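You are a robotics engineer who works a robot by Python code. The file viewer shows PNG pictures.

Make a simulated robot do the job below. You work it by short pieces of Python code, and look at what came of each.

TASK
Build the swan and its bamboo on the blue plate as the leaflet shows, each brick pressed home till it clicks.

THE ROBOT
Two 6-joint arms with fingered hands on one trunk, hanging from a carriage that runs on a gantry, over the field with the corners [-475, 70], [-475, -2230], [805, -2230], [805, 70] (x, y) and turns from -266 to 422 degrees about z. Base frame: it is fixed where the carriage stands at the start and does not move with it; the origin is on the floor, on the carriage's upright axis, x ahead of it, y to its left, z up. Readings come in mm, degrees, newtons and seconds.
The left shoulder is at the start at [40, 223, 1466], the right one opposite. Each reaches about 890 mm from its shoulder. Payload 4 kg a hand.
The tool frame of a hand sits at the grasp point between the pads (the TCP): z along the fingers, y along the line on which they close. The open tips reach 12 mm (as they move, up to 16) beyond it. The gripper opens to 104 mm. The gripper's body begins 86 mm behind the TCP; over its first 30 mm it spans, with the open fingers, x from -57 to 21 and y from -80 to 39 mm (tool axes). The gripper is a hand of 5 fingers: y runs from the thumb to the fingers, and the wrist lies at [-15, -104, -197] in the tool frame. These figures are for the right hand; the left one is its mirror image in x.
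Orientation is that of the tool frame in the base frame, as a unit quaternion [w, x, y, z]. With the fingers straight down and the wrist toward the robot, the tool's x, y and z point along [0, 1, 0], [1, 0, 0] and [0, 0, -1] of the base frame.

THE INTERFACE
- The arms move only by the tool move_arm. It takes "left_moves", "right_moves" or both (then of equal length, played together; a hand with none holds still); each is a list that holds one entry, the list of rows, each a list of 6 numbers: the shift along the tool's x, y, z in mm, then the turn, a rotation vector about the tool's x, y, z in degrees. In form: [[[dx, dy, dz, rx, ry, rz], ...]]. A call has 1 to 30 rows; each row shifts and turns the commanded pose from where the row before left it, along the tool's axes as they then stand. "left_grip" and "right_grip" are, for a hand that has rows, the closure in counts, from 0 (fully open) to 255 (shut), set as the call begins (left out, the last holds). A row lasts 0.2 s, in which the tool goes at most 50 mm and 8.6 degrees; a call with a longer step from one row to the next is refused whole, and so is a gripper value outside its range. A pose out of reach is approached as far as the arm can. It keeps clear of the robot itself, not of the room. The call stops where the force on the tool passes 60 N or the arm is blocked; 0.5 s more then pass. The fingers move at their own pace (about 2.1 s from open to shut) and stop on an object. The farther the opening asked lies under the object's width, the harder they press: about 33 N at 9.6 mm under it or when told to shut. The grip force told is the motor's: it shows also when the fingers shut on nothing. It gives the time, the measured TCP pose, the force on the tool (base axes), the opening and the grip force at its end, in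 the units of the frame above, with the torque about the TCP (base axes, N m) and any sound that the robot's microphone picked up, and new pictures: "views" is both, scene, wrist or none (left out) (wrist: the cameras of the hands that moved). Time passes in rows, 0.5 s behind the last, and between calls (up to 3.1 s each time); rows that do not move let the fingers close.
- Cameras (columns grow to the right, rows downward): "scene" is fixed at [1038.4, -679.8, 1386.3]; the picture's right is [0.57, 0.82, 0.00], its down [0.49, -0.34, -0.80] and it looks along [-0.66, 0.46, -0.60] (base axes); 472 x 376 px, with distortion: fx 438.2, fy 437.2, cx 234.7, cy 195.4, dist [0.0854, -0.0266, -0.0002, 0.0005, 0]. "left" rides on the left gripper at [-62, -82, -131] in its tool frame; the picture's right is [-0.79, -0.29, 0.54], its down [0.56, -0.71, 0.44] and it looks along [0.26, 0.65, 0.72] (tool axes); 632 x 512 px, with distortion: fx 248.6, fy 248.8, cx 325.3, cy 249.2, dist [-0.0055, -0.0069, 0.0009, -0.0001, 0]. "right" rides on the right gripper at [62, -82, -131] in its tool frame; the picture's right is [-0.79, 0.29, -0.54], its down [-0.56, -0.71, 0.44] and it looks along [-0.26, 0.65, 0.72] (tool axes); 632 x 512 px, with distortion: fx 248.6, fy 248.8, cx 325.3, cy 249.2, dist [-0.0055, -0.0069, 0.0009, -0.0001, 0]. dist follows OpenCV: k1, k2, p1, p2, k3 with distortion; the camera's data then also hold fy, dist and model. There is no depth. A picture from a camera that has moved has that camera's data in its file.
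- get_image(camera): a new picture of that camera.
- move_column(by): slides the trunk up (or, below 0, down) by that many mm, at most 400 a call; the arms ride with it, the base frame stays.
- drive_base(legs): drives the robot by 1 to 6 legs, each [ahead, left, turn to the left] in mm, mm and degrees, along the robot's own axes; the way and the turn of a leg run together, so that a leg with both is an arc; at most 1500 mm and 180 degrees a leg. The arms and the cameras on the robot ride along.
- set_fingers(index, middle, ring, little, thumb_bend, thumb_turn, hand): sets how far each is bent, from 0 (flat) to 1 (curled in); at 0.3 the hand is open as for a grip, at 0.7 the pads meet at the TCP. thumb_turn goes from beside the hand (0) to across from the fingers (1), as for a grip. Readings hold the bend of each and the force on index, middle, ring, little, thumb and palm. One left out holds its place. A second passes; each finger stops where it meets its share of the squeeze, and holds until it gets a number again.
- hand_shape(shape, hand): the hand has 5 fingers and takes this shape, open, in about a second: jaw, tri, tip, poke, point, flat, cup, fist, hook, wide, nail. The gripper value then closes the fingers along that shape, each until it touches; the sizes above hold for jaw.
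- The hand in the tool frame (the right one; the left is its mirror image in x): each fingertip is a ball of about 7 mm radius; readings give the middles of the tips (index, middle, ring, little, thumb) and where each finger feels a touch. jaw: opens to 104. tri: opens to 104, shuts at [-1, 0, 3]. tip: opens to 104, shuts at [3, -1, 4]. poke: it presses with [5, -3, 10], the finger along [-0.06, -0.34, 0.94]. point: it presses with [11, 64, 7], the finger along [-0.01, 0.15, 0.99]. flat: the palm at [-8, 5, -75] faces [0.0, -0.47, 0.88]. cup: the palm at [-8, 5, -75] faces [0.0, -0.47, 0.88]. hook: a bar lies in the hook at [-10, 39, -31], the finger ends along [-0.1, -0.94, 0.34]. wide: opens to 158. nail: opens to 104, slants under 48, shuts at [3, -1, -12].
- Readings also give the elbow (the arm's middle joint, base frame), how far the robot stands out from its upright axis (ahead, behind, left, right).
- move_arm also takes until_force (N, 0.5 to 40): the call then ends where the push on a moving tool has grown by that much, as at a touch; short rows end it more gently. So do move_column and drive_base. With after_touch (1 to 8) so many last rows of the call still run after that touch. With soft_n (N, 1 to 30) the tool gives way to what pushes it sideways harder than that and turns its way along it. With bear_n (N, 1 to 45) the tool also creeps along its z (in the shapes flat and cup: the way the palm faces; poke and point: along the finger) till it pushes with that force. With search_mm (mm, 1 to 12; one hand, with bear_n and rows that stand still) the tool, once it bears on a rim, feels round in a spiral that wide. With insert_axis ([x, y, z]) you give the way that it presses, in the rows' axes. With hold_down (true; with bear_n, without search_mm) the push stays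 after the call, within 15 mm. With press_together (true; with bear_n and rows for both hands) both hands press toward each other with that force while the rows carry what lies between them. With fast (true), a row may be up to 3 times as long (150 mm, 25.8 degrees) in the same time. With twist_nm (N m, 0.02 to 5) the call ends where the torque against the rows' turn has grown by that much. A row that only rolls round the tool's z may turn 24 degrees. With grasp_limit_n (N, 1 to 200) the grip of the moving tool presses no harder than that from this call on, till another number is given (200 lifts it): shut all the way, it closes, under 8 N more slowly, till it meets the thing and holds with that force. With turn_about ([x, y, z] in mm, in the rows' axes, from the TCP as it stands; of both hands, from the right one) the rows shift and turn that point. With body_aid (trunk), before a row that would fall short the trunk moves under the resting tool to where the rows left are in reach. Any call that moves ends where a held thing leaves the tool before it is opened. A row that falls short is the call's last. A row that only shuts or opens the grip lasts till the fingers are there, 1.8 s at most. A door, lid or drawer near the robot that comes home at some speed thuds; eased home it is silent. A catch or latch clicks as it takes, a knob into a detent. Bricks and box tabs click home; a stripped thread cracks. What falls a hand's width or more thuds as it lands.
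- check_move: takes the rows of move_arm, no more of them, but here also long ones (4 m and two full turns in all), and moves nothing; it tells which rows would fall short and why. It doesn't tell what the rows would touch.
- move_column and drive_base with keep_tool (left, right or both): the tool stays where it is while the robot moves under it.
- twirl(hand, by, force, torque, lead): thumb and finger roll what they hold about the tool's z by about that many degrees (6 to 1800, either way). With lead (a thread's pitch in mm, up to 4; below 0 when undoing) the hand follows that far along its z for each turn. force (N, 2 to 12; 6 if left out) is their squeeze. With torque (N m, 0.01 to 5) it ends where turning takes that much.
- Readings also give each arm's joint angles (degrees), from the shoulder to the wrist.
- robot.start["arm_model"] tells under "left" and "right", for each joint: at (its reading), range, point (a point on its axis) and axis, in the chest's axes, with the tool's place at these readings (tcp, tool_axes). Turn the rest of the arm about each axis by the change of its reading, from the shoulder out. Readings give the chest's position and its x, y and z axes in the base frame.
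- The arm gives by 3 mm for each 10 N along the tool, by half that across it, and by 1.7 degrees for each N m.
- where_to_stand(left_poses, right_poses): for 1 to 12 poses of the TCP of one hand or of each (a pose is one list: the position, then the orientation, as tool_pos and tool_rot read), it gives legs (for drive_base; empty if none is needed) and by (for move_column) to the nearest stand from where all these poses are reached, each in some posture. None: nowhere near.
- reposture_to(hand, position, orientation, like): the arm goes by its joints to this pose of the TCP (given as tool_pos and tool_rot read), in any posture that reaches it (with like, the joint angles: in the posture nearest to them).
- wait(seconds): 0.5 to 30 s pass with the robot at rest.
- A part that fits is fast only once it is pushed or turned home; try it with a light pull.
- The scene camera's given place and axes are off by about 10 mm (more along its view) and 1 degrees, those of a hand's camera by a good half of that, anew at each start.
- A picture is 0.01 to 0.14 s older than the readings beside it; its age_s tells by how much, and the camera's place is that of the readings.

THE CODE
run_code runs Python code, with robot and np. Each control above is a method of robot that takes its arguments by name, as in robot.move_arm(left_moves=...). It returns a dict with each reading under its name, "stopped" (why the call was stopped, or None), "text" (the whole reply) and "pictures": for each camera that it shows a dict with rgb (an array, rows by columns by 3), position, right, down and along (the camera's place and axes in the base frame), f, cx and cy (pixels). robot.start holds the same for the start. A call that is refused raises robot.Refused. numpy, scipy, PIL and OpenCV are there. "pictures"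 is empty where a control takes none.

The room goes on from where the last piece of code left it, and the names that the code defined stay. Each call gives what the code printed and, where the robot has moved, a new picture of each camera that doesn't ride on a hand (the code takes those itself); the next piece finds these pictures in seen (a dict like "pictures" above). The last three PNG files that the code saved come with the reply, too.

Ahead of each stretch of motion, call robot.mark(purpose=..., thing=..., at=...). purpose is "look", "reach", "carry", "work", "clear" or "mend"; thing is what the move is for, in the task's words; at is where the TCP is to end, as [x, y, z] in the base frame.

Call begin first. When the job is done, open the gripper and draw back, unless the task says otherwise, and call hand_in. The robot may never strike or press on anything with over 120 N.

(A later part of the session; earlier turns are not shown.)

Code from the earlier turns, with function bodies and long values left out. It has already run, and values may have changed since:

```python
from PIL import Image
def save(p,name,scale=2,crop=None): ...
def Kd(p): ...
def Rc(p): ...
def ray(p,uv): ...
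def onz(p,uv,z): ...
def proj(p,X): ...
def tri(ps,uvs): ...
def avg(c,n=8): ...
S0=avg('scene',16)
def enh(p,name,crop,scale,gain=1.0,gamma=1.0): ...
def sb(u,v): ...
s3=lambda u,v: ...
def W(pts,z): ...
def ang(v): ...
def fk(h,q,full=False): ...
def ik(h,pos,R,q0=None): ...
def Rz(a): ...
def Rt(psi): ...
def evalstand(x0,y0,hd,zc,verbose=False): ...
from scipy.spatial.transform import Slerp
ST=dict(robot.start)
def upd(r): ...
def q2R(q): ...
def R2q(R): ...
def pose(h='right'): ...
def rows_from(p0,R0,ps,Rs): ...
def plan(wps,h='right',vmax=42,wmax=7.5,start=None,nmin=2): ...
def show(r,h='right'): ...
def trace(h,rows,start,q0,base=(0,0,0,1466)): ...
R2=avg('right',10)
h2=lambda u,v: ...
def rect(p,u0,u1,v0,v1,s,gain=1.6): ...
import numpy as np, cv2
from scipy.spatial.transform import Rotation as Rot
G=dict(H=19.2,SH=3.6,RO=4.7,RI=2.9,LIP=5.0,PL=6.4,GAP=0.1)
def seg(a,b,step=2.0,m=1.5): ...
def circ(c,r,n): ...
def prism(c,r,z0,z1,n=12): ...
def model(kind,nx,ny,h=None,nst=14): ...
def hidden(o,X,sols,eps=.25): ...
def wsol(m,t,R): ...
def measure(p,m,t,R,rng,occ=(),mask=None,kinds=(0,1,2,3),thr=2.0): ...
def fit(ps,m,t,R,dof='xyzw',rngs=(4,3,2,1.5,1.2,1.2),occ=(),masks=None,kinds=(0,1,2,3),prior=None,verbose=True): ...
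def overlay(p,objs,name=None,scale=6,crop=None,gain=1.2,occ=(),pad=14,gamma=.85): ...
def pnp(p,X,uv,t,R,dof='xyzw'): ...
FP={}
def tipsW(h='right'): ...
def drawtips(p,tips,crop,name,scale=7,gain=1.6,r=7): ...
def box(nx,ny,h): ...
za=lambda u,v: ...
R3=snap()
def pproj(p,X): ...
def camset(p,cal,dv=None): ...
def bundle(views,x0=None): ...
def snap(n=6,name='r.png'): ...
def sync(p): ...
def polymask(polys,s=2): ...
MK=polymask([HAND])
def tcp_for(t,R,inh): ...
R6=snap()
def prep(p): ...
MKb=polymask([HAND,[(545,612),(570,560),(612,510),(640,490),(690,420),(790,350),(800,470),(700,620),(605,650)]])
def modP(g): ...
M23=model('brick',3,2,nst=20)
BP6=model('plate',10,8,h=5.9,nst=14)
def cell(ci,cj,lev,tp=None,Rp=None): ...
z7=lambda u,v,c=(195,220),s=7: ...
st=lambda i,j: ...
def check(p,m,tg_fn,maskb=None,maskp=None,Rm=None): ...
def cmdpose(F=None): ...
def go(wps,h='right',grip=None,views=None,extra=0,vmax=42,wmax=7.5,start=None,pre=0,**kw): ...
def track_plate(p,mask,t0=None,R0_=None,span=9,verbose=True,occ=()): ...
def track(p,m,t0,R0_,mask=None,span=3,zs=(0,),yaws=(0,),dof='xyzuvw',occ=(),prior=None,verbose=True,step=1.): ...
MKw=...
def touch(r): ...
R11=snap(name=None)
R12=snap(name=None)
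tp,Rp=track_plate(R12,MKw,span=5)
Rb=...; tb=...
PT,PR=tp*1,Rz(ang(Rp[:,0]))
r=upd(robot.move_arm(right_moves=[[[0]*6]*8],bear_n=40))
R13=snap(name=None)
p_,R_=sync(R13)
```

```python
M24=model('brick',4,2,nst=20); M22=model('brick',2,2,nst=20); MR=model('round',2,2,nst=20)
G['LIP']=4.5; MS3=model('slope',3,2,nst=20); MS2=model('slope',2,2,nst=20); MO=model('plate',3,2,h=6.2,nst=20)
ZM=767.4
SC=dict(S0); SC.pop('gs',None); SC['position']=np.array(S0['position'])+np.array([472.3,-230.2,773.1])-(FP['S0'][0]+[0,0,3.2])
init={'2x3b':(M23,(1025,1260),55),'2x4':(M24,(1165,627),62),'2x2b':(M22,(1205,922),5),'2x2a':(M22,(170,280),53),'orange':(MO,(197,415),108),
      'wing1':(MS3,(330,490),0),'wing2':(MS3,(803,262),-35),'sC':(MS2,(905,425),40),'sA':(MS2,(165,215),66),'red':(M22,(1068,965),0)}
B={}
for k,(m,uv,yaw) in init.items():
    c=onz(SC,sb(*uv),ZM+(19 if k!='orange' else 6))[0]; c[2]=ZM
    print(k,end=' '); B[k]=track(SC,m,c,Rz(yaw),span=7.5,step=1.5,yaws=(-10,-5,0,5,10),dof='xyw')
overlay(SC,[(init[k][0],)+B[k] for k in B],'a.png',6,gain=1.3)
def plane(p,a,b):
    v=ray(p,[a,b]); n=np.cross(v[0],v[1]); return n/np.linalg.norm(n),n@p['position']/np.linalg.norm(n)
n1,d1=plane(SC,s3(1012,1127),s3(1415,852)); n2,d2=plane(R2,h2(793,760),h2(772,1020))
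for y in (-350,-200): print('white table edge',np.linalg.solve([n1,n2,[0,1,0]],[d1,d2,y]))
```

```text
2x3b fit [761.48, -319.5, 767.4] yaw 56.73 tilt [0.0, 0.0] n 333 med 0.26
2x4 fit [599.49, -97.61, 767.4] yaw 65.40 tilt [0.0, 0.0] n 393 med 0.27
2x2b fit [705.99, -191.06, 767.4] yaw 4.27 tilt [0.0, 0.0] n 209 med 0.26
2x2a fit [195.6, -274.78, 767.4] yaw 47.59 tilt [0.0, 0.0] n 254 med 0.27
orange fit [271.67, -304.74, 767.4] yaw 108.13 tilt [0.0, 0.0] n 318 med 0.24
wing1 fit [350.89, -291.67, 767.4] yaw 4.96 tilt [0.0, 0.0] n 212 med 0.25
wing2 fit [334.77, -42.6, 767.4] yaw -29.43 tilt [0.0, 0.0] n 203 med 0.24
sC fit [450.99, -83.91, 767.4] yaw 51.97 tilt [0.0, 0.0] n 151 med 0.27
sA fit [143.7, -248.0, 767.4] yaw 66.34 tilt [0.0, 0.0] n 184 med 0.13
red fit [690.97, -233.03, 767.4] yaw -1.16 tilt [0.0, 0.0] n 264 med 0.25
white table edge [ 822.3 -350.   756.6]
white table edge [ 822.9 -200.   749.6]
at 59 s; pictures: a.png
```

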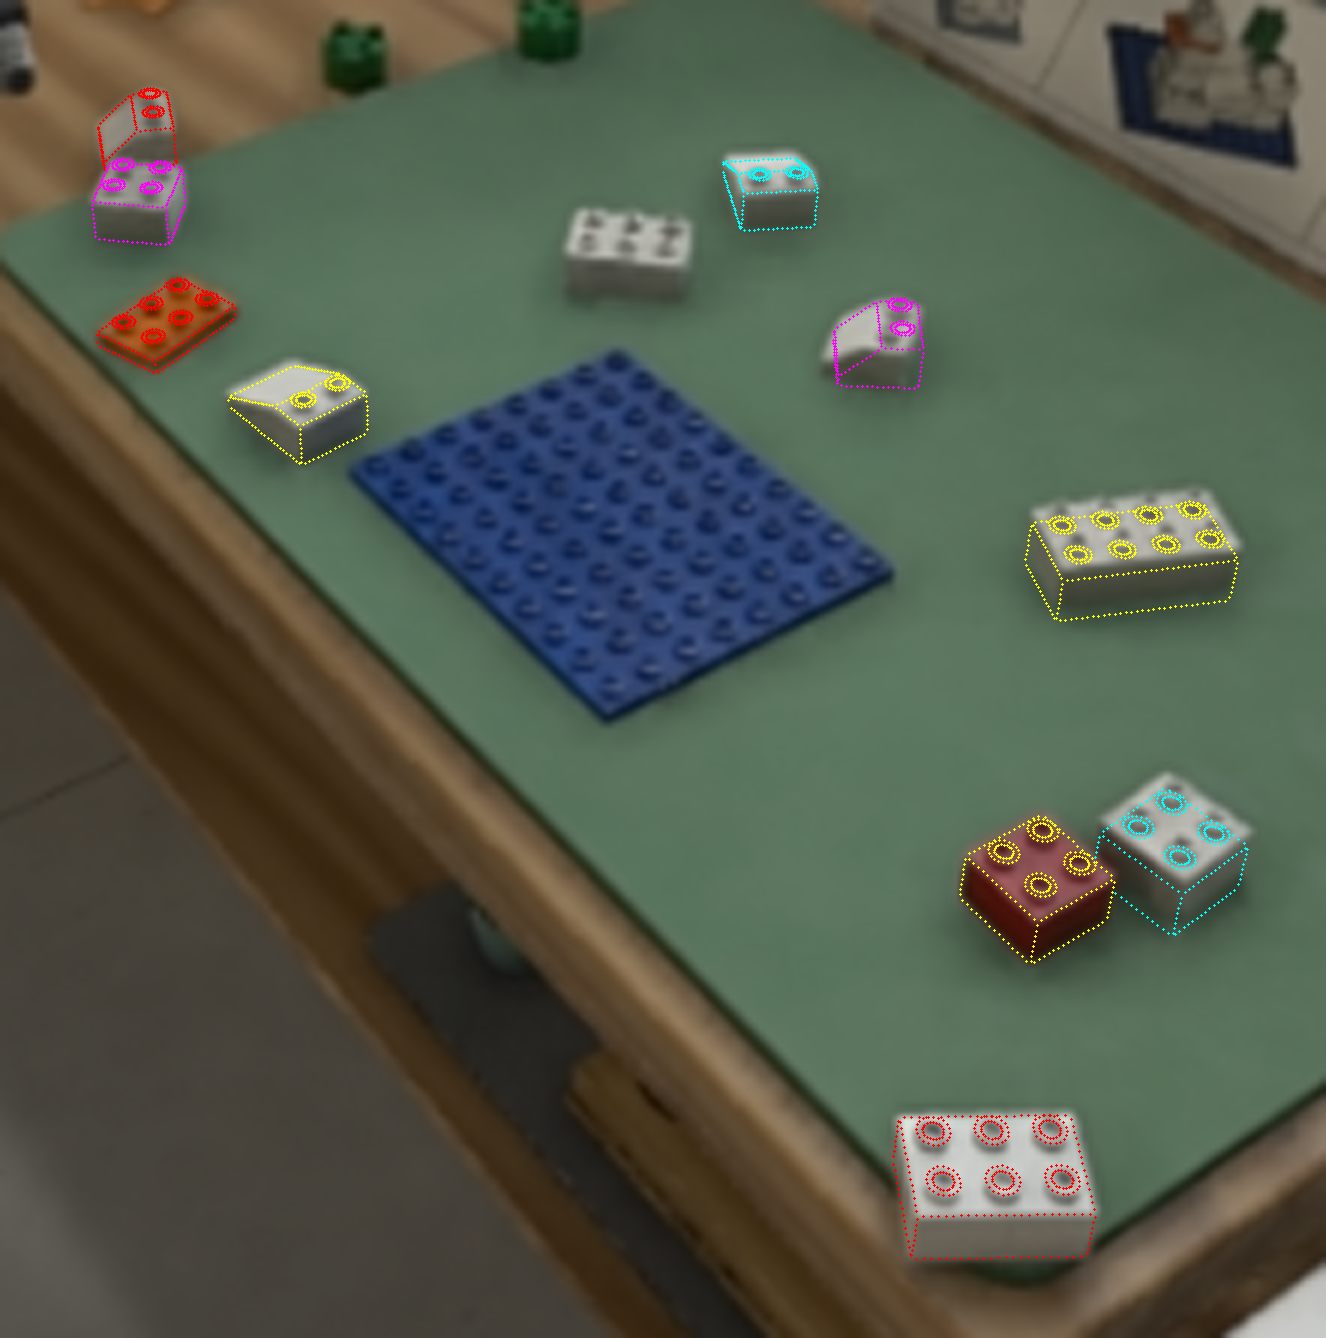

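```python
t,R=B['2x3b']; psi=ang(R[:,0])
c=cmdpose(); 
robot.mark(purpose='reach',thing='second white 2x3 brick',at=[t[0],t[1],ZM+19])
r=go([(c[0]+[0,0,25],c[1]),(c[0]+[60,-15,62],Rt(84)),((t[0]-50,t[1]+12,850),Rt(psi+3)),((t[0],t[1],822),Rt(psi))],start=c,grip=80,extra=2,vmax=44)
print(ST['right_joint angles'])
R14=snap(); p_,R_=sync(R14)
MKo=polymask([[(570,700),(590,670),(690,630),(715,570),(745,525),(800,470),(785,380),(830,325),(1264,370),(1264,960),(950,690),(790,790),(640,790),(570,760)],[(635,500),(660,450),(720,390),(790,350),(800,470),(700,555),(670,545)]])
tb,Rb=track(R14,M23,t,R,MKo,span=6,step=1.5,yaws=(-3,0,3),dof='xyzw')
print('in hand',R_.T@(tb-p_)); overlay(R14,[(M23,tb,Rb)],'a.png',9,gain=1.3);
```

```text
t 62.0 stopped None | pos [ 762.3 -323.5  818.3] psi 56.39 zax [0.002, -0.007, -1.0] F [0.5, 0.8, 1.0] T [-0.01, 0.0, -0.01] w 72.1 gf 0.1 ff [0.0, 0.0, 0.1, 0.1, 0.0, 0.0]
   > right joints allow a turn about the tool's z of: [160.0, -20.0]
   > stops so far: 1
[-42.2, 55.5, 0.0, 88.4, 3.5, -23.6, 77.3]
fit [758.97, -320.55, 767.19] yaw 56.79 tilt [0.0, 0.0] n 336 med 0.13
in hand [ 4.6  1.8 49.4]
at 62 s; pictures: scene, r.png, a.png
```

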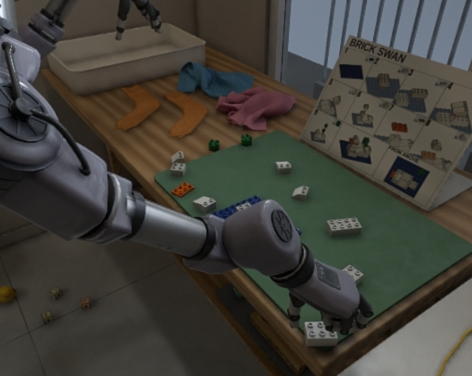

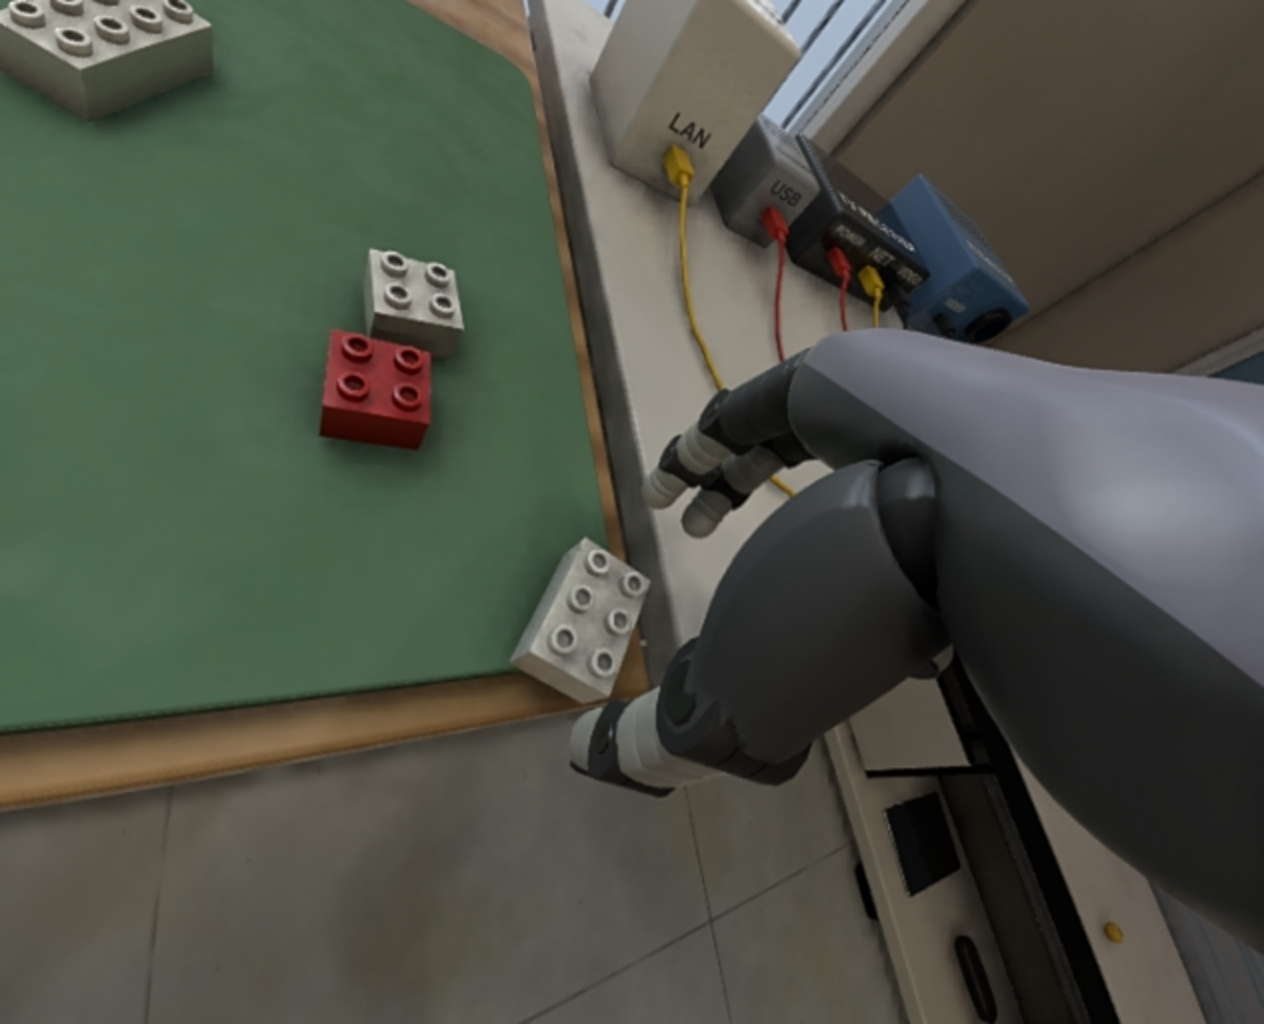

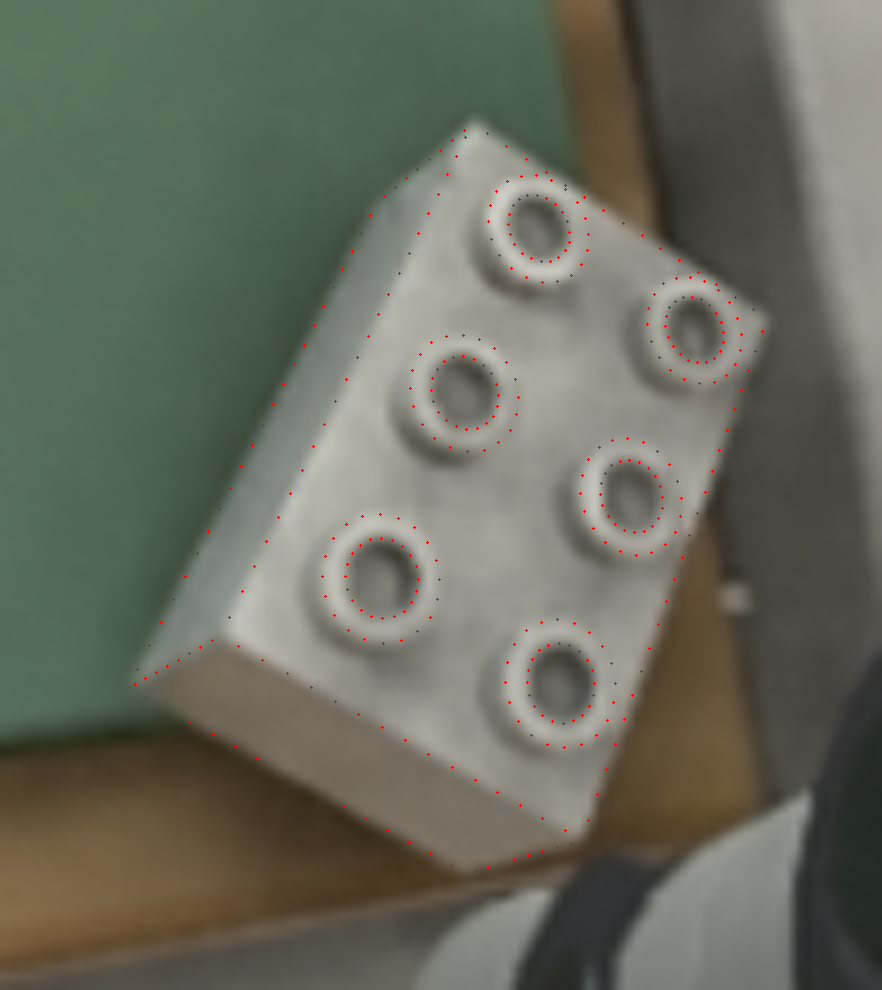

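```python
def grasp_pose(tb,Rb,psi,off):
    R=Rt(psi); return tb-R@np.array(off,float),R
def close(n=15,rows=1,grip=255):
    r=upd(robot.move_arm(right_moves=[[[0]*6]*rows],right_grip=grip,grasp_limit_n=n)); show(r); touch(r); return r
pg,Rg=grasp_pose(tb,Rb,ang(Rb[:,0]),(-1,-.5,18.8))
r=go([(pg+[0,0,14],Rg),(pg,Rg)],vmax=12)
r=close(16)
R15=snap(name=None); p_,R_=sync(R15)
MK48=polymask([[(585,680),(598,650),(640,640),(685,628),(712,570),(745,525),(800,470),(785,380),(830,325),(1264,370),(1264,960),(950,690),(790,770),(650,760),(585,720)]])
tb,Rb=track(R15,M23,tb,Rb,MK48,span=2,zs=(0,1))
inh=(R_.T@(tb-p_),R_.T@Rb); print('in hand',inh[0]); overlay(R15,[(M23,tb,Rb)],'a.png',8,gain=1.3)
if ST['right_grip_force']>8 and 38<ST['right_width']<50:
    tg=cell(3,1.5,0); ph,Rh=tcp_for(tg+[0,-7,12],PR,inh); Rh=Rt(ang(Rh[:,1]))
    robot.mark(purpose='carry',thing='second white 2x3 brick',at=list(map(float,ph+[0,7,-12])))
    r=go([(p_+[-6,0,28],Rt(55)),(p_+[-150,15,55],Rt(30)),(ph+[22,-12,20],Rt(3)),(ph,Rh)],extra=2)
    print(ST['right_joint angles']); R16=snap()
```

```text
t 63.2 stopped None | pos [ 756.8 -318.8  788.8] psi 56.76 zax [0.002, -0.001, -1.0] F [-0.2, -0.1, 0.1] T [-0.02, 0.03, 0.03] w 72.1 gf 0.1 ff [0.0, 0.0, 0.0, 0.1, 0.0, 0.0]
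   > right joints allow a turn about the tool's z of: [160.0, -10.0]
   > stops so far: 1
t 64.9 stopped None | pos [ 756.6 -318.8  788.7] psi 56.76 zax [0.004, -0.001, -1.0] F [0.3, -0.9, -0.6] T [0.04, -0.01, -0.01] w 42.2 gf 15.9 ff [5.7, 5.6, 0.1, 0.1, 11.3, 0.0]
   > right joints allow a turn about the tool's z of: [160.0, -10.0]
   > stops so far: 1
   tips [[7.6, 27.6, 4.2], [-9.7, 27.2, 4.0], [-26.3, -6.9, -57.9], [-41.8, -9.6, -64.0], [0.1, -30.7, 3.3]] touch [[7.2, 22.2, 3.9], [-10.5, 22.2, 4.1], None, None, [-0.5, -25.7, 3.0]] meanF [0.02, 0.05, 0.13]
fit [758.11, -321.75, 766.95] yaw 55.88 tilt [-0.6, 0.6] n 262 med 0.13
in hand [-2.4 -0.8 19.2]
t 67.8 stopped None | pos [ 448.2 -273.5  807.4] psi 0.16 zax [-0.007, 0.007, -1.0] F [1.0, -0.2, 0.1] T [0.0, -0.02, 0.0] w 40.0 gf 17.1 ff [8.0, 7.8, 0.0, 0.0, 15.7, 0.0]
   > right joints allow a turn about the tool's z of: [50.0, -210.0]
   > stops so far: 1
[-11.9, -11.3, 0.0, 96.0, -48.0, -84.2, 93.0]
at 68 s; pictures: scene, a.png, r.png
```

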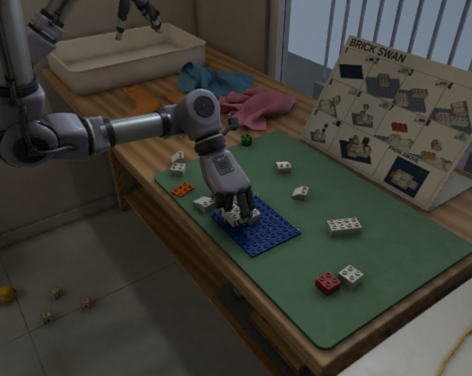

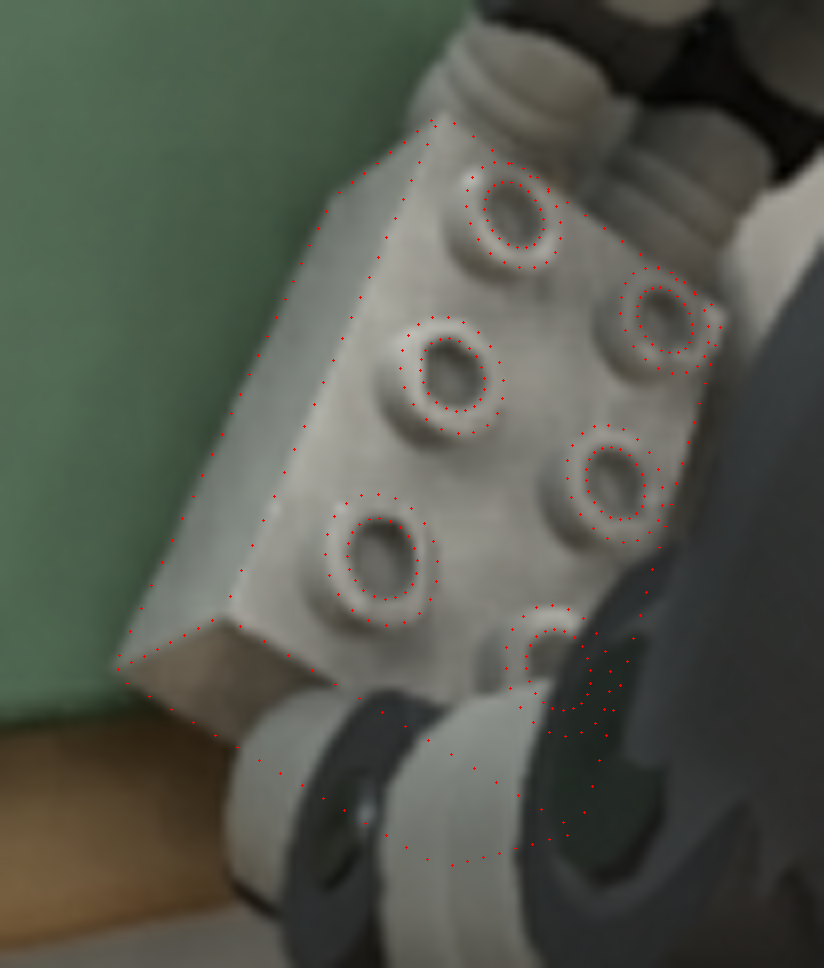

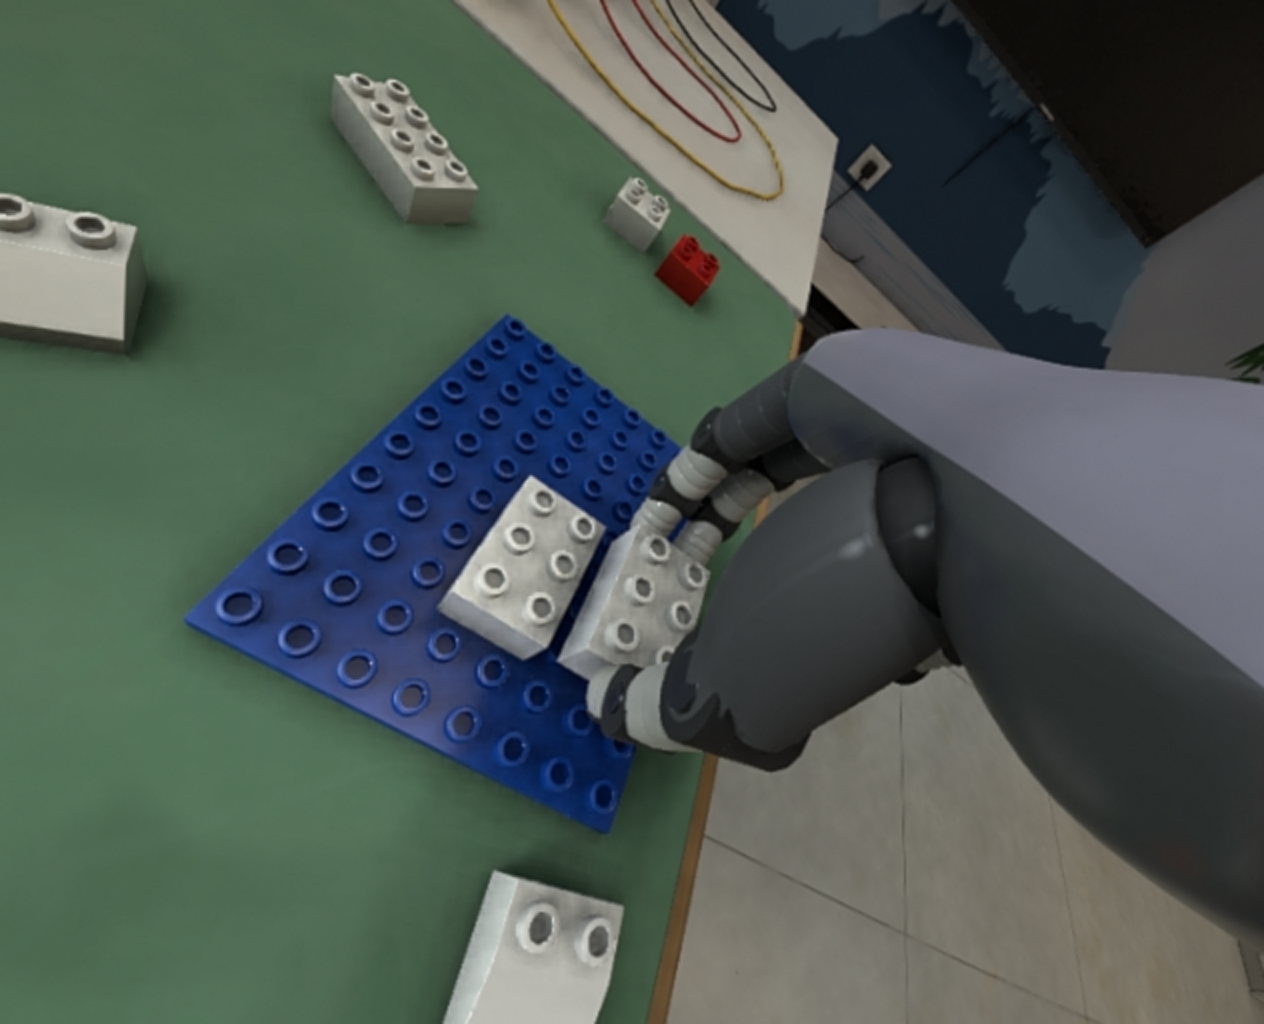

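```python
BUILT=[(M23,3,3.5,0,0)]
def built(tp,Rp,L=None): return [(m,cell(ci,cj,lev,tp,Rp),Rp@Rz(w)) for m,ci,cj,lev,w in (BUILT if L is None else L)]
def sols(objs): return [s for m,t,R in objs for s in wsol(m,t,R)]
def silmask(p,objs,dil=3):
    m_=np.zeros((512,632),np.uint8)
    for m,t,R in objs: cv2.fillConvexPoly(m_,cv2.convexHull(pproj(p,m['P']@R.T+t).round().astype(np.int32)),1)
    return cv2.dilate(m_,np.ones((2*dil+1,2*dil+1),np.uint8))>0
FING=polymask([[(625,530),(650,480),(690,420),(790,350),(800,470),(712,570),(680,555)]])
p=R16; p_,R_=sync(p)
tb,Rb=track(p,M23,p_+R_@inh[0],R_@inh[1],MK48,span=2,zs=(-1,0,1))
inh=(R_.T@(tb-p_),R_.T@Rb); print('in hand',inh[0])
tp,Rp=track_plate(p,MK48|FING|silmask(p,built(PT,PR)+[(M23,tb,Rb)],6),span=7)
t1,R1b=track(p,M23,cell(3,3.5,0,tp,Rp),Rp,MK48,span=1)
print('first - target',t1-cell(3,3.5,0,tp,Rp)); print('held - target',tb-cell(3,1.5,0,tp,Rp))
overlay(p,[(M23,tb,Rb),(BP6,tp,Rp),(M23,t1,R1b)],'a.png',7,crop=(195,220,375,400),gain=1.4);
```

```text
fit [447.2, -276.22, 787.72] yaw -0.52 tilt [0.2, -1.1] n 252 med 0.13
in hand [-2.3 -1.1 19.7]
fit [471.88, -238.98, 767.89] yaw -0.70 tilt [-0.1, 0.1] n 1475 med 0.13
fit [447.82, -238.7, 774.35] yaw -0.71 tilt [-0.4, 0.2] n 367 med 0.13
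first - target [-0.  -0.   0.6]
held - target [-0.3 -5.5 13.9]
at 68 s; pictures: a.png
```

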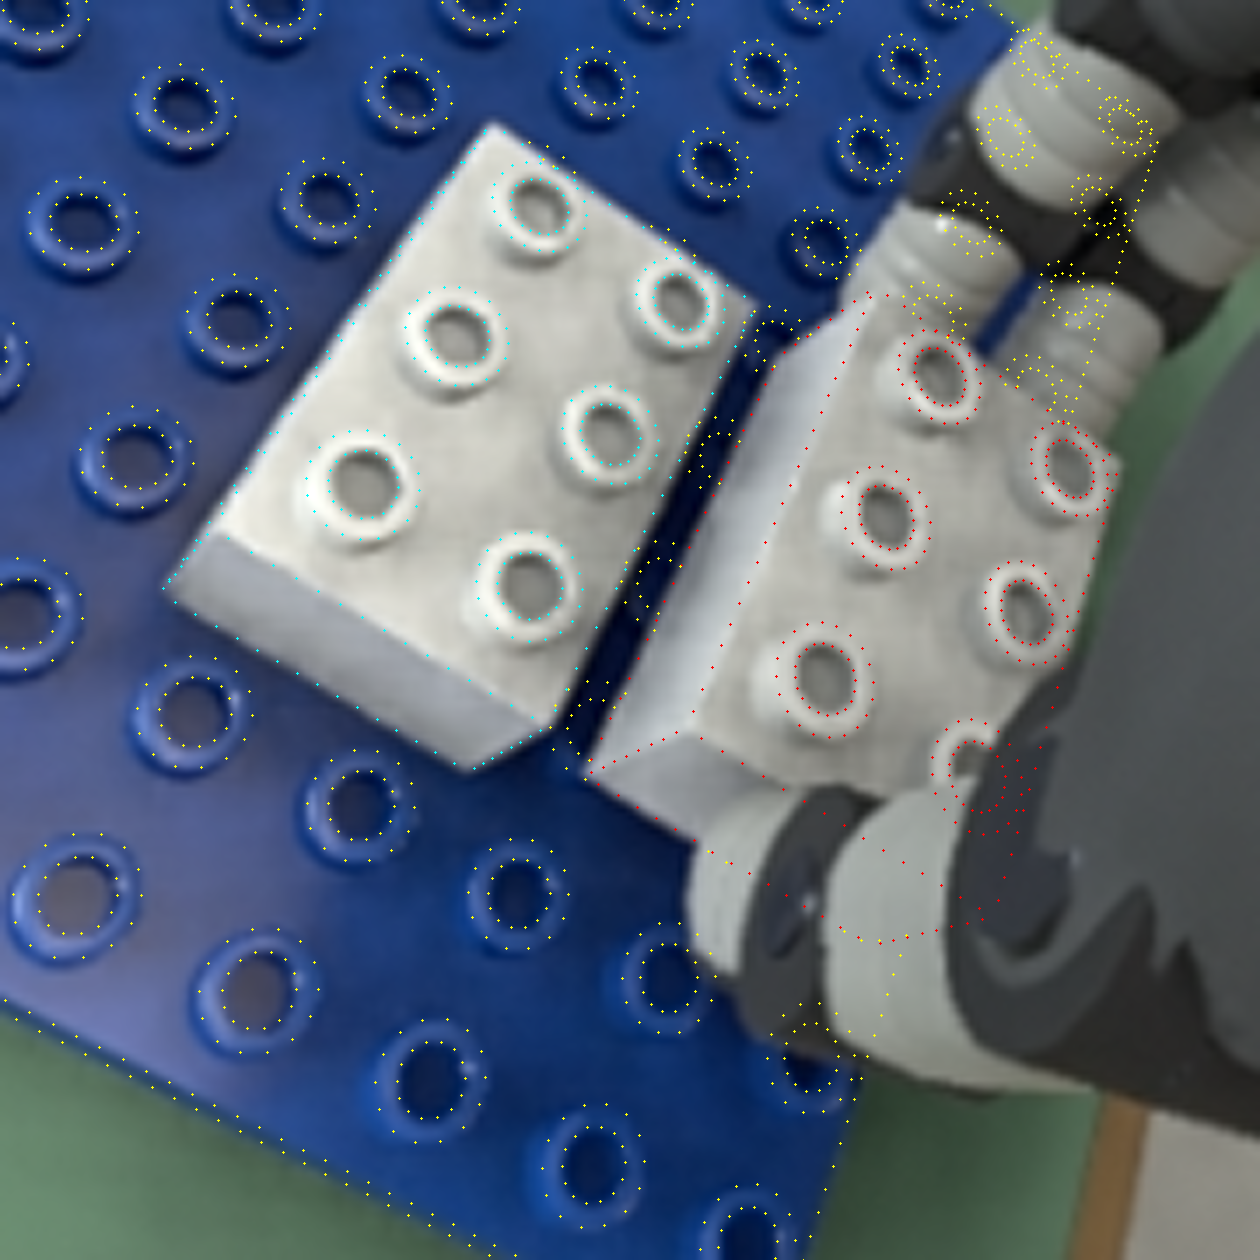

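```python
PT,PR=tp*1,Rz(ang(Rp[:,0])); HOME=.6
def blend(Ra,Rb_,f): return Slerp([0,1],Rot.from_matrix([Ra,Rb_]))(f).as_matrix()
tg=cell(3,1.5,HOME,tp,Rp); ph,Rh=tcp_for(tg,Rp,inh); print(ph-p_)
robot.mark(purpose='carry',thing='second white 2x3 brick',at=list(map(float,ph)))
r=go([(ph+[0,-.3,7],Rh),(ph+[0,0,-.5],Rh)],vmax=4,extra=1); touch(r)
def assess(m,ci,cj,lev,w,inh,mask,name='a.png',crop=(195,220,375,400),span=3,fing=None):
    p=snap(name=None); p_,R_=sync(p)
    tb,Rb=track(p,m,p_+R_@inh[0],R_@inh[1],mask,span=2,zs=(-2,-1,0,1),occ=sols(built(PT,PR)))
    tp,Rp=track_plate(p,mask|(FING if fing is None else fing)|silmask(p,built(PT,PR)+[(m,tb,Rb)],6),span=span)
    d=Rp.T@(tb-cell(ci,cj,lev+HOME,tp,Rp)); e=Rot.from_matrix(Rp.T@Rb@Rz(-w)).as_rotvec(degrees=True)
    print('brick - home',d,'rot',e,'in hand',R_.T@(tb-p_))
    overlay(p,[(m,tb,Rb),(BP6,tp,Rp)]+built(tp+[0,0,HOME],Rp),name,7,crop=crop,gain=1.4)
    return p,tp,Rp,tb,Rb,d,e
p,tp,Rp,tb,Rb,d,e=assess(M23,3,1.5,0,0,inh,MK48)
```

```text
[  0.2   5.9 -13.4]
t 69.0 stopped None | pos [ 449.2 -266.8  797.4] psi 0.0 zax [0.006, -0.017, -1.0] F [-2.1, -2.3, 7.4] T [-0.04, 0.05, -0.02] w 39.9 gf 15.7 ff [8.1, 7.9, 0.1, 0.1, 17.2, 0.0]
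   > right joints allow a turn about the tool's z of: [50.0, -210.0]
   > stops so far: 1
   tips [[7.7, 25.5, 3.7], [-10.0, 25.9, 2.7], [-27.4, -5.7, -66.2], [-42.5, -7.9, -70.2], [0.1, -30.7, 3.3]] touch [[8.1, 21.2, 3.9], [-10.0, 21.5, 3.7], None, None, [0.2, -25.6, 2.7]] meanF None
fit [447.55, -271.14, 776.64] yaw -0.26 tilt [-0.2, 0.8] n 216 med 0.13
fit [471.73, -239.33, 767.45] yaw -0.62 tilt [-0.2, 0.1] n 1367 med 0.13
brick - home [ 0.2 -0.1  2.7] rot [-0.7 -0.   0.4] in hand [-2.7 -1.3 19.1]
at 69 s; pictures: scene, a.png
```

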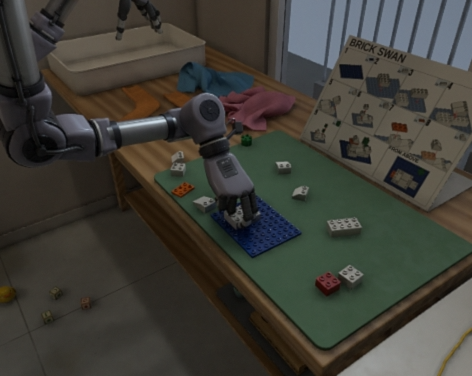

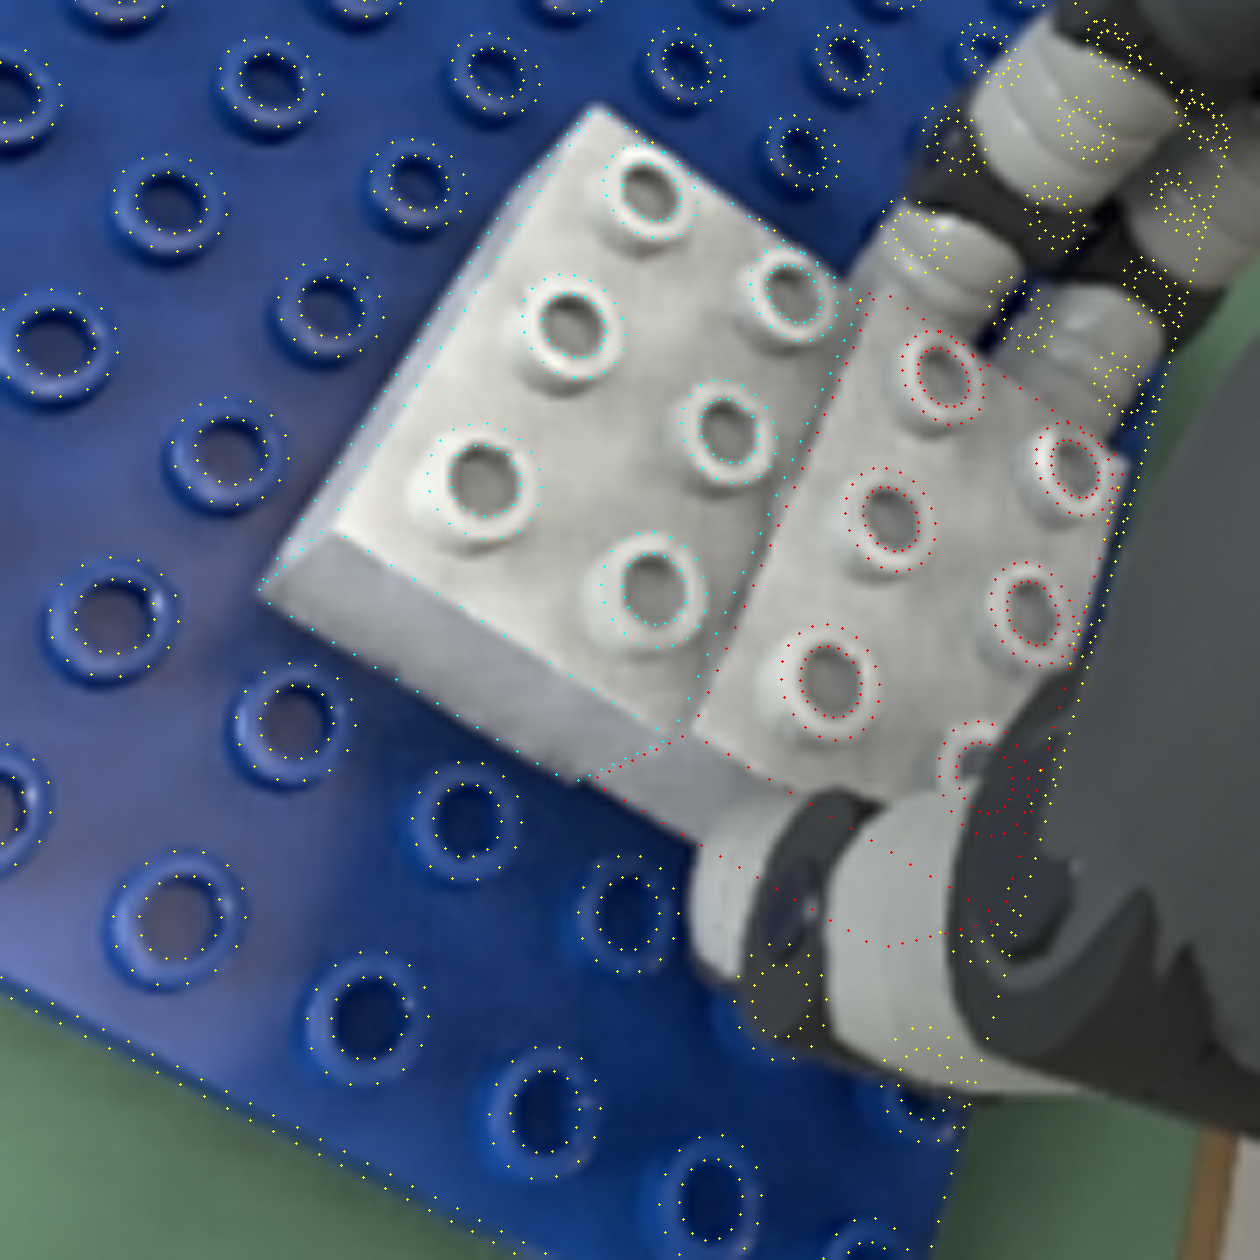

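```python
def cnt(w): return int(np.clip(255*(1-w/104.),0,255))
def heard(r): return [l for l in r['text'].split('\n') if 'heard' in l]
def release_press(thing,width,shift,rise=22.5,force=40,rows=8,openby=10):
    """let go, rise, shut the fingers over the brick (shift in tool x,y) and press"""
    p_,R_=pose(); at=p_+R_@np.array([shift[0],shift[1],-15.])
    robot.mark(purpose='work',thing=thing,at=list(map(float,at)))
    a=rise-4
    r=upd(robot.move_arm(right_moves=[[[0,0,-1.5,0,0,0],[0,0,-2.5,0,0,0],[0,0,-a*.5,0,0,0],[0,0,-a*.5,0,0,0]]],right_grip=cnt(width+openby))); show(r)
    if r['stopped']: return r
    n=max(2,int(np.ceil((width+openby)/10))-3)
    r=upd(robot.move_arm(right_moves=[[[shift[0]/2,shift[1]/2,0,0,0,0]]*2+[[0]*6]*(n-2)],right_grip=255)); show(r); touch(r)
    if r['stopped']: return r
    r=upd(robot.move_arm(right_moves=[[[0]*6]*rows],bear_n=force)); show(r); touch(r)
    return r
PT,PR=tp*1,Rz(ang(Rp[:,0]))
r=release_press('second white 2x3 brick',48,(-2.7,3))
p=snap(name=None); enh(p,'a.png',(195,220,375,400),7,1.4,.85)
```

```text
t 70.3 stopped None | pos [ 447.8 -268.9  817.6] psi 0.0 zax [0.003, -0.017, -1.0] F [0.5, -0.1, 0.5] T [0.04, 0.01, 0.02] w 57.0 gf 0.1 ff [0.1, 0.0, 0.0, 0.0, 0.0, 0.1]
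   > right joints allow a turn about the tool's z of: [40.0, -210.0]
   > stops so far: 1
t 71.4 stopped None | pos [ 451.5 -272.   815.9] psi 0.0 zax [0.003, -0.017, -1.0] F [0.2, -0.7, -0.1] T [-0.03, 0.0, -0.01] w 34.3 gf 0.1 ff [0.0, 0.1, 0.1, 0.1, 0.1, 0.0]
   > right joints allow a turn about the tool's z of: [40.0, -210.0]
   > stops so far: 1
   tips [[7.4, 22.0, 4.1], [-9.9, 22.7, 5.3], [-25.3, -7.5, -55.1], [-42.0, -10.5, -61.4], [-0.2, -26.1, 2.2]] touch None meanF None
t 73.8 stopped None | pos [ 453.3 -266.   807. ] psi 0.16 zax [0.003, -0.008, -1.0] F [-5.0, -4.1, 38.9] T [-0.08, 0.32, -0.01] w 0.2 gf 16.1 ff [0.0, 0.0, 0.0, 0.0, 59.4, 0.1]
   > right joints allow a turn about the tool's z of: [50.0, -220.0]
   > heard: click
   > stops so far: 1
   tips [[4.8, -1.7, 2.2], [-10.2, -1.9, -0.3], [-27.0, -5.1, -63.6], [-42.0, -8.9, -69.0], [-1.9, -7.8, 1.1]] touch [None, None, None, None, [-2.4, -7.1, 6.4]] meanF [-0.34, -3.74, 28.28]
at 74 s; pictures: scene, a.png
```

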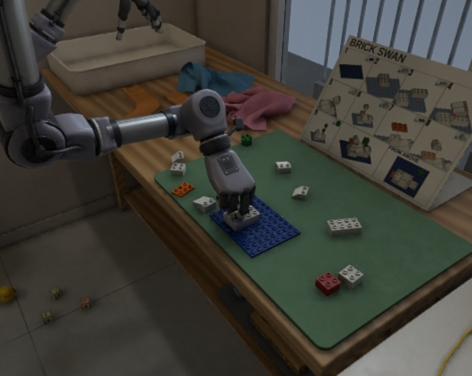

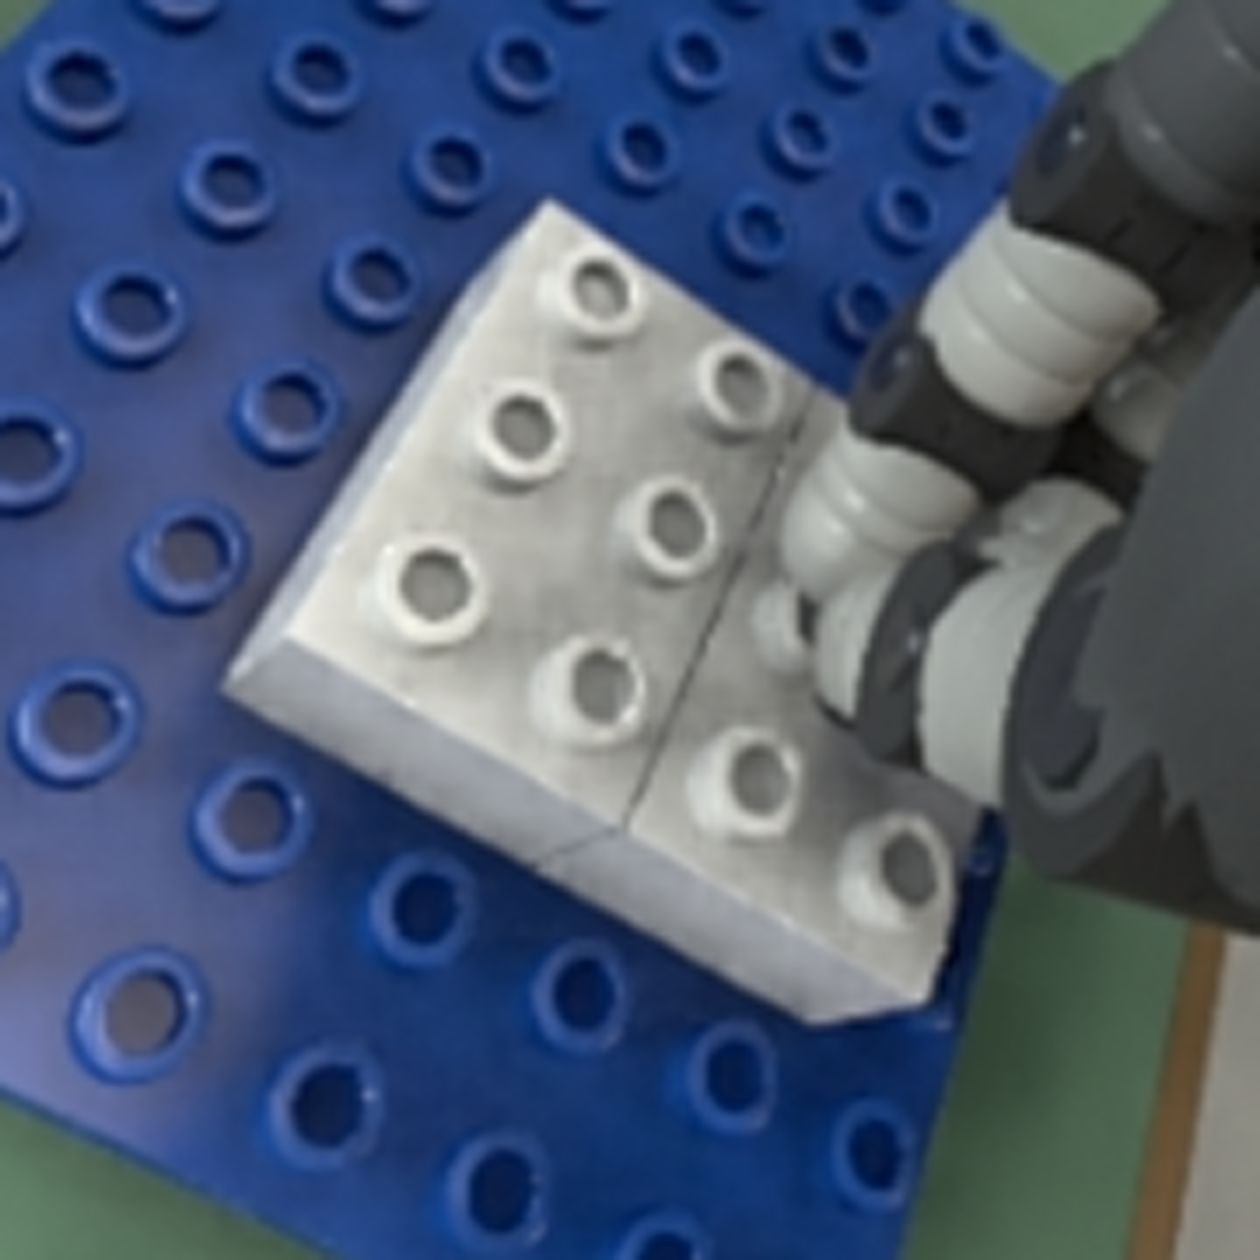

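```python
BUILT.append((M23,3,1.5,0,0))
t,R=pnp(R16,[[-32,-16,19],[-32,16,19],[32,16,19],[-32,16,0]],[h2(*x) for x in [(477,186),(413,190),(333,76),(407,222)]],(595,-95,ZM),Rz(63))
B['2x4']=track(R16,M24,t,R,span=2,dof='xyzw'); track(R2,M24,*B['2x4'],span=3,dof='xyzw')
B['2x2b']=track(R14,M22,(702,-187,ZM),Rz(4),span=4,yaws=(-3,0,3),dof='xyzw',occ=wsol(M22,*B['red']))
B['sC']=track(R3,MS2,(452,-89,ZM),Rz(40),span=6,yaws=(-8,-4,0,4,8),dof='xyzw')
B['wing2']=track(R2,MS3,*B['wing2'],span=5,yaws=(-4,0,4),dof='xyzw')
B['wing1']=track(R6,MS3,*B['wing1'],span=5,yaws=(-4,0,4),dof='xyzw')
B['sA']=track(R3,MS2,B['sA'][0]-[0,0,3],B['sA'][1],span=6,zs=(0,2),yaws=(-8,-4,0,4,8),dof='xyzw')
ims=[overlay(R16,[(M24,)+B['2x4']],scale=5),overlay(R14,[(M22,)+B['2x2b']],scale=6),overlay(R3,[(MS2,)+B['sC']],scale=6),overlay(R2,[(MS3,)+B['wing2']],scale=7),overlay(R6,[(MS3,)+B['wing1']],scale=3),overlay(R3,[(MS2,)+B['sA']],scale=6)]
def tile(ims,name,nc=3):
    h=max(i.shape[0] for i in ims); w=max(i.shape[1] for i in ims); nr=(len(ims)+nc-1)//nc; a=np.zeros((h*nr,w*nc,3),np.uint8)
    for k,i in enumerate(ims): a[k//nc*h:k//nc*h+i.shape[0],k%nc*w:k%nc*w+i.shape[1]]=i
    Image.fromarray(a).save(name)
tile(ims,'a.png')
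def chk(wps,start=None):
    p0,R0_=start or pose(); rows=rows_from(p0,R0_,[np.array(w[0],float) for w in wps],[w[1] for w in wps])
    r=robot.check_move(right_moves=[rows]); print(r['text'])
t,R=B['2x4']; c=cmdpose()
chk([(c[0]+[0,0,40],c[1]),((540,-150,850),Rt(80)),((t[0],t[1],820),Rt(ang(R[:,0])+90)),((t[0],t[1],786),Rt(ang(R[:,0])+90))],c)
chk([(c[0]+[0,0,40],c[1]),((t[0],t[1],820),Rt(ang(R[:,0])-90)),((t[0],t[1],786),Rt(ang(R[:,0])-90))],c)
for psi in (ang(R[:,0])+90,ang(R[:,0])-90):
    rel=psi-90; print(ik('right',Rz(-90.3)@np.array([t[0]-139,t[1]+599.5,786-1367.6]),Rt(rel),[20,15,0,50,0.4*rel,-50-0.4*abs(rel),-rel]))
```

```text
fit [594.97, -96.32, 767.81] yaw 64.68 tilt [0.0, 0.0] n 444 med 0.19
fit [593.51, -95.4, 768.02] yaw 64.84 tilt [0.0, 0.0] n 421 med 0.13
fit [700.36, -189.57, 767.08] yaw 5.24 tilt [0.0, 0.0] n 241 med 0.13
fit [449.64, -88.74, 768.21] yaw 34.84 tilt [0.0, 0.0] n 172 med 0.13
fit [336.43, -46.93, 769.53] yaw -29.44 tilt [0.0, 0.0] n 186 med 0.21
fit [352.05, -291.65, 767.12] yaw 5.69 tilt [0.0, 0.0] n 195 med 0.15
fit [130.43, -241.62, 757.34] yaw 65.59 tilt [0.0, 0.0] n 177 med 0.12
every row is in reach
right fingertips at the last pose, as now bent (base frame): [[592.0, -108.0, 778.0], [599.0, -95.0, 780.0], [610.0, -81.0, 844.0], [619.0, -68.0, 849.0], [601.0, -105.0, 778.0]]
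every row is in reach
right fingertips at the last pose, as now bent (base frame): [[595.0, -98.0, 778.0], [587.0, -111.0, 780.0], [576.0, -124.0, 844.0], [567.0, -136.0, 849.0], [585.0, -101.0, 778.0]]
(array([  42.2,   27.7,    0. ,   20.6,   60.5,  -73.9, -105.8]), np.float64(0.7674730640527544))
(array([ 33.9,   7.6,   0. ,  32.1, -28.4, -81.5, 118.4]), np.float64(1.0030550556958386e-12))
at 74 s; pictures: scene, a.png
```

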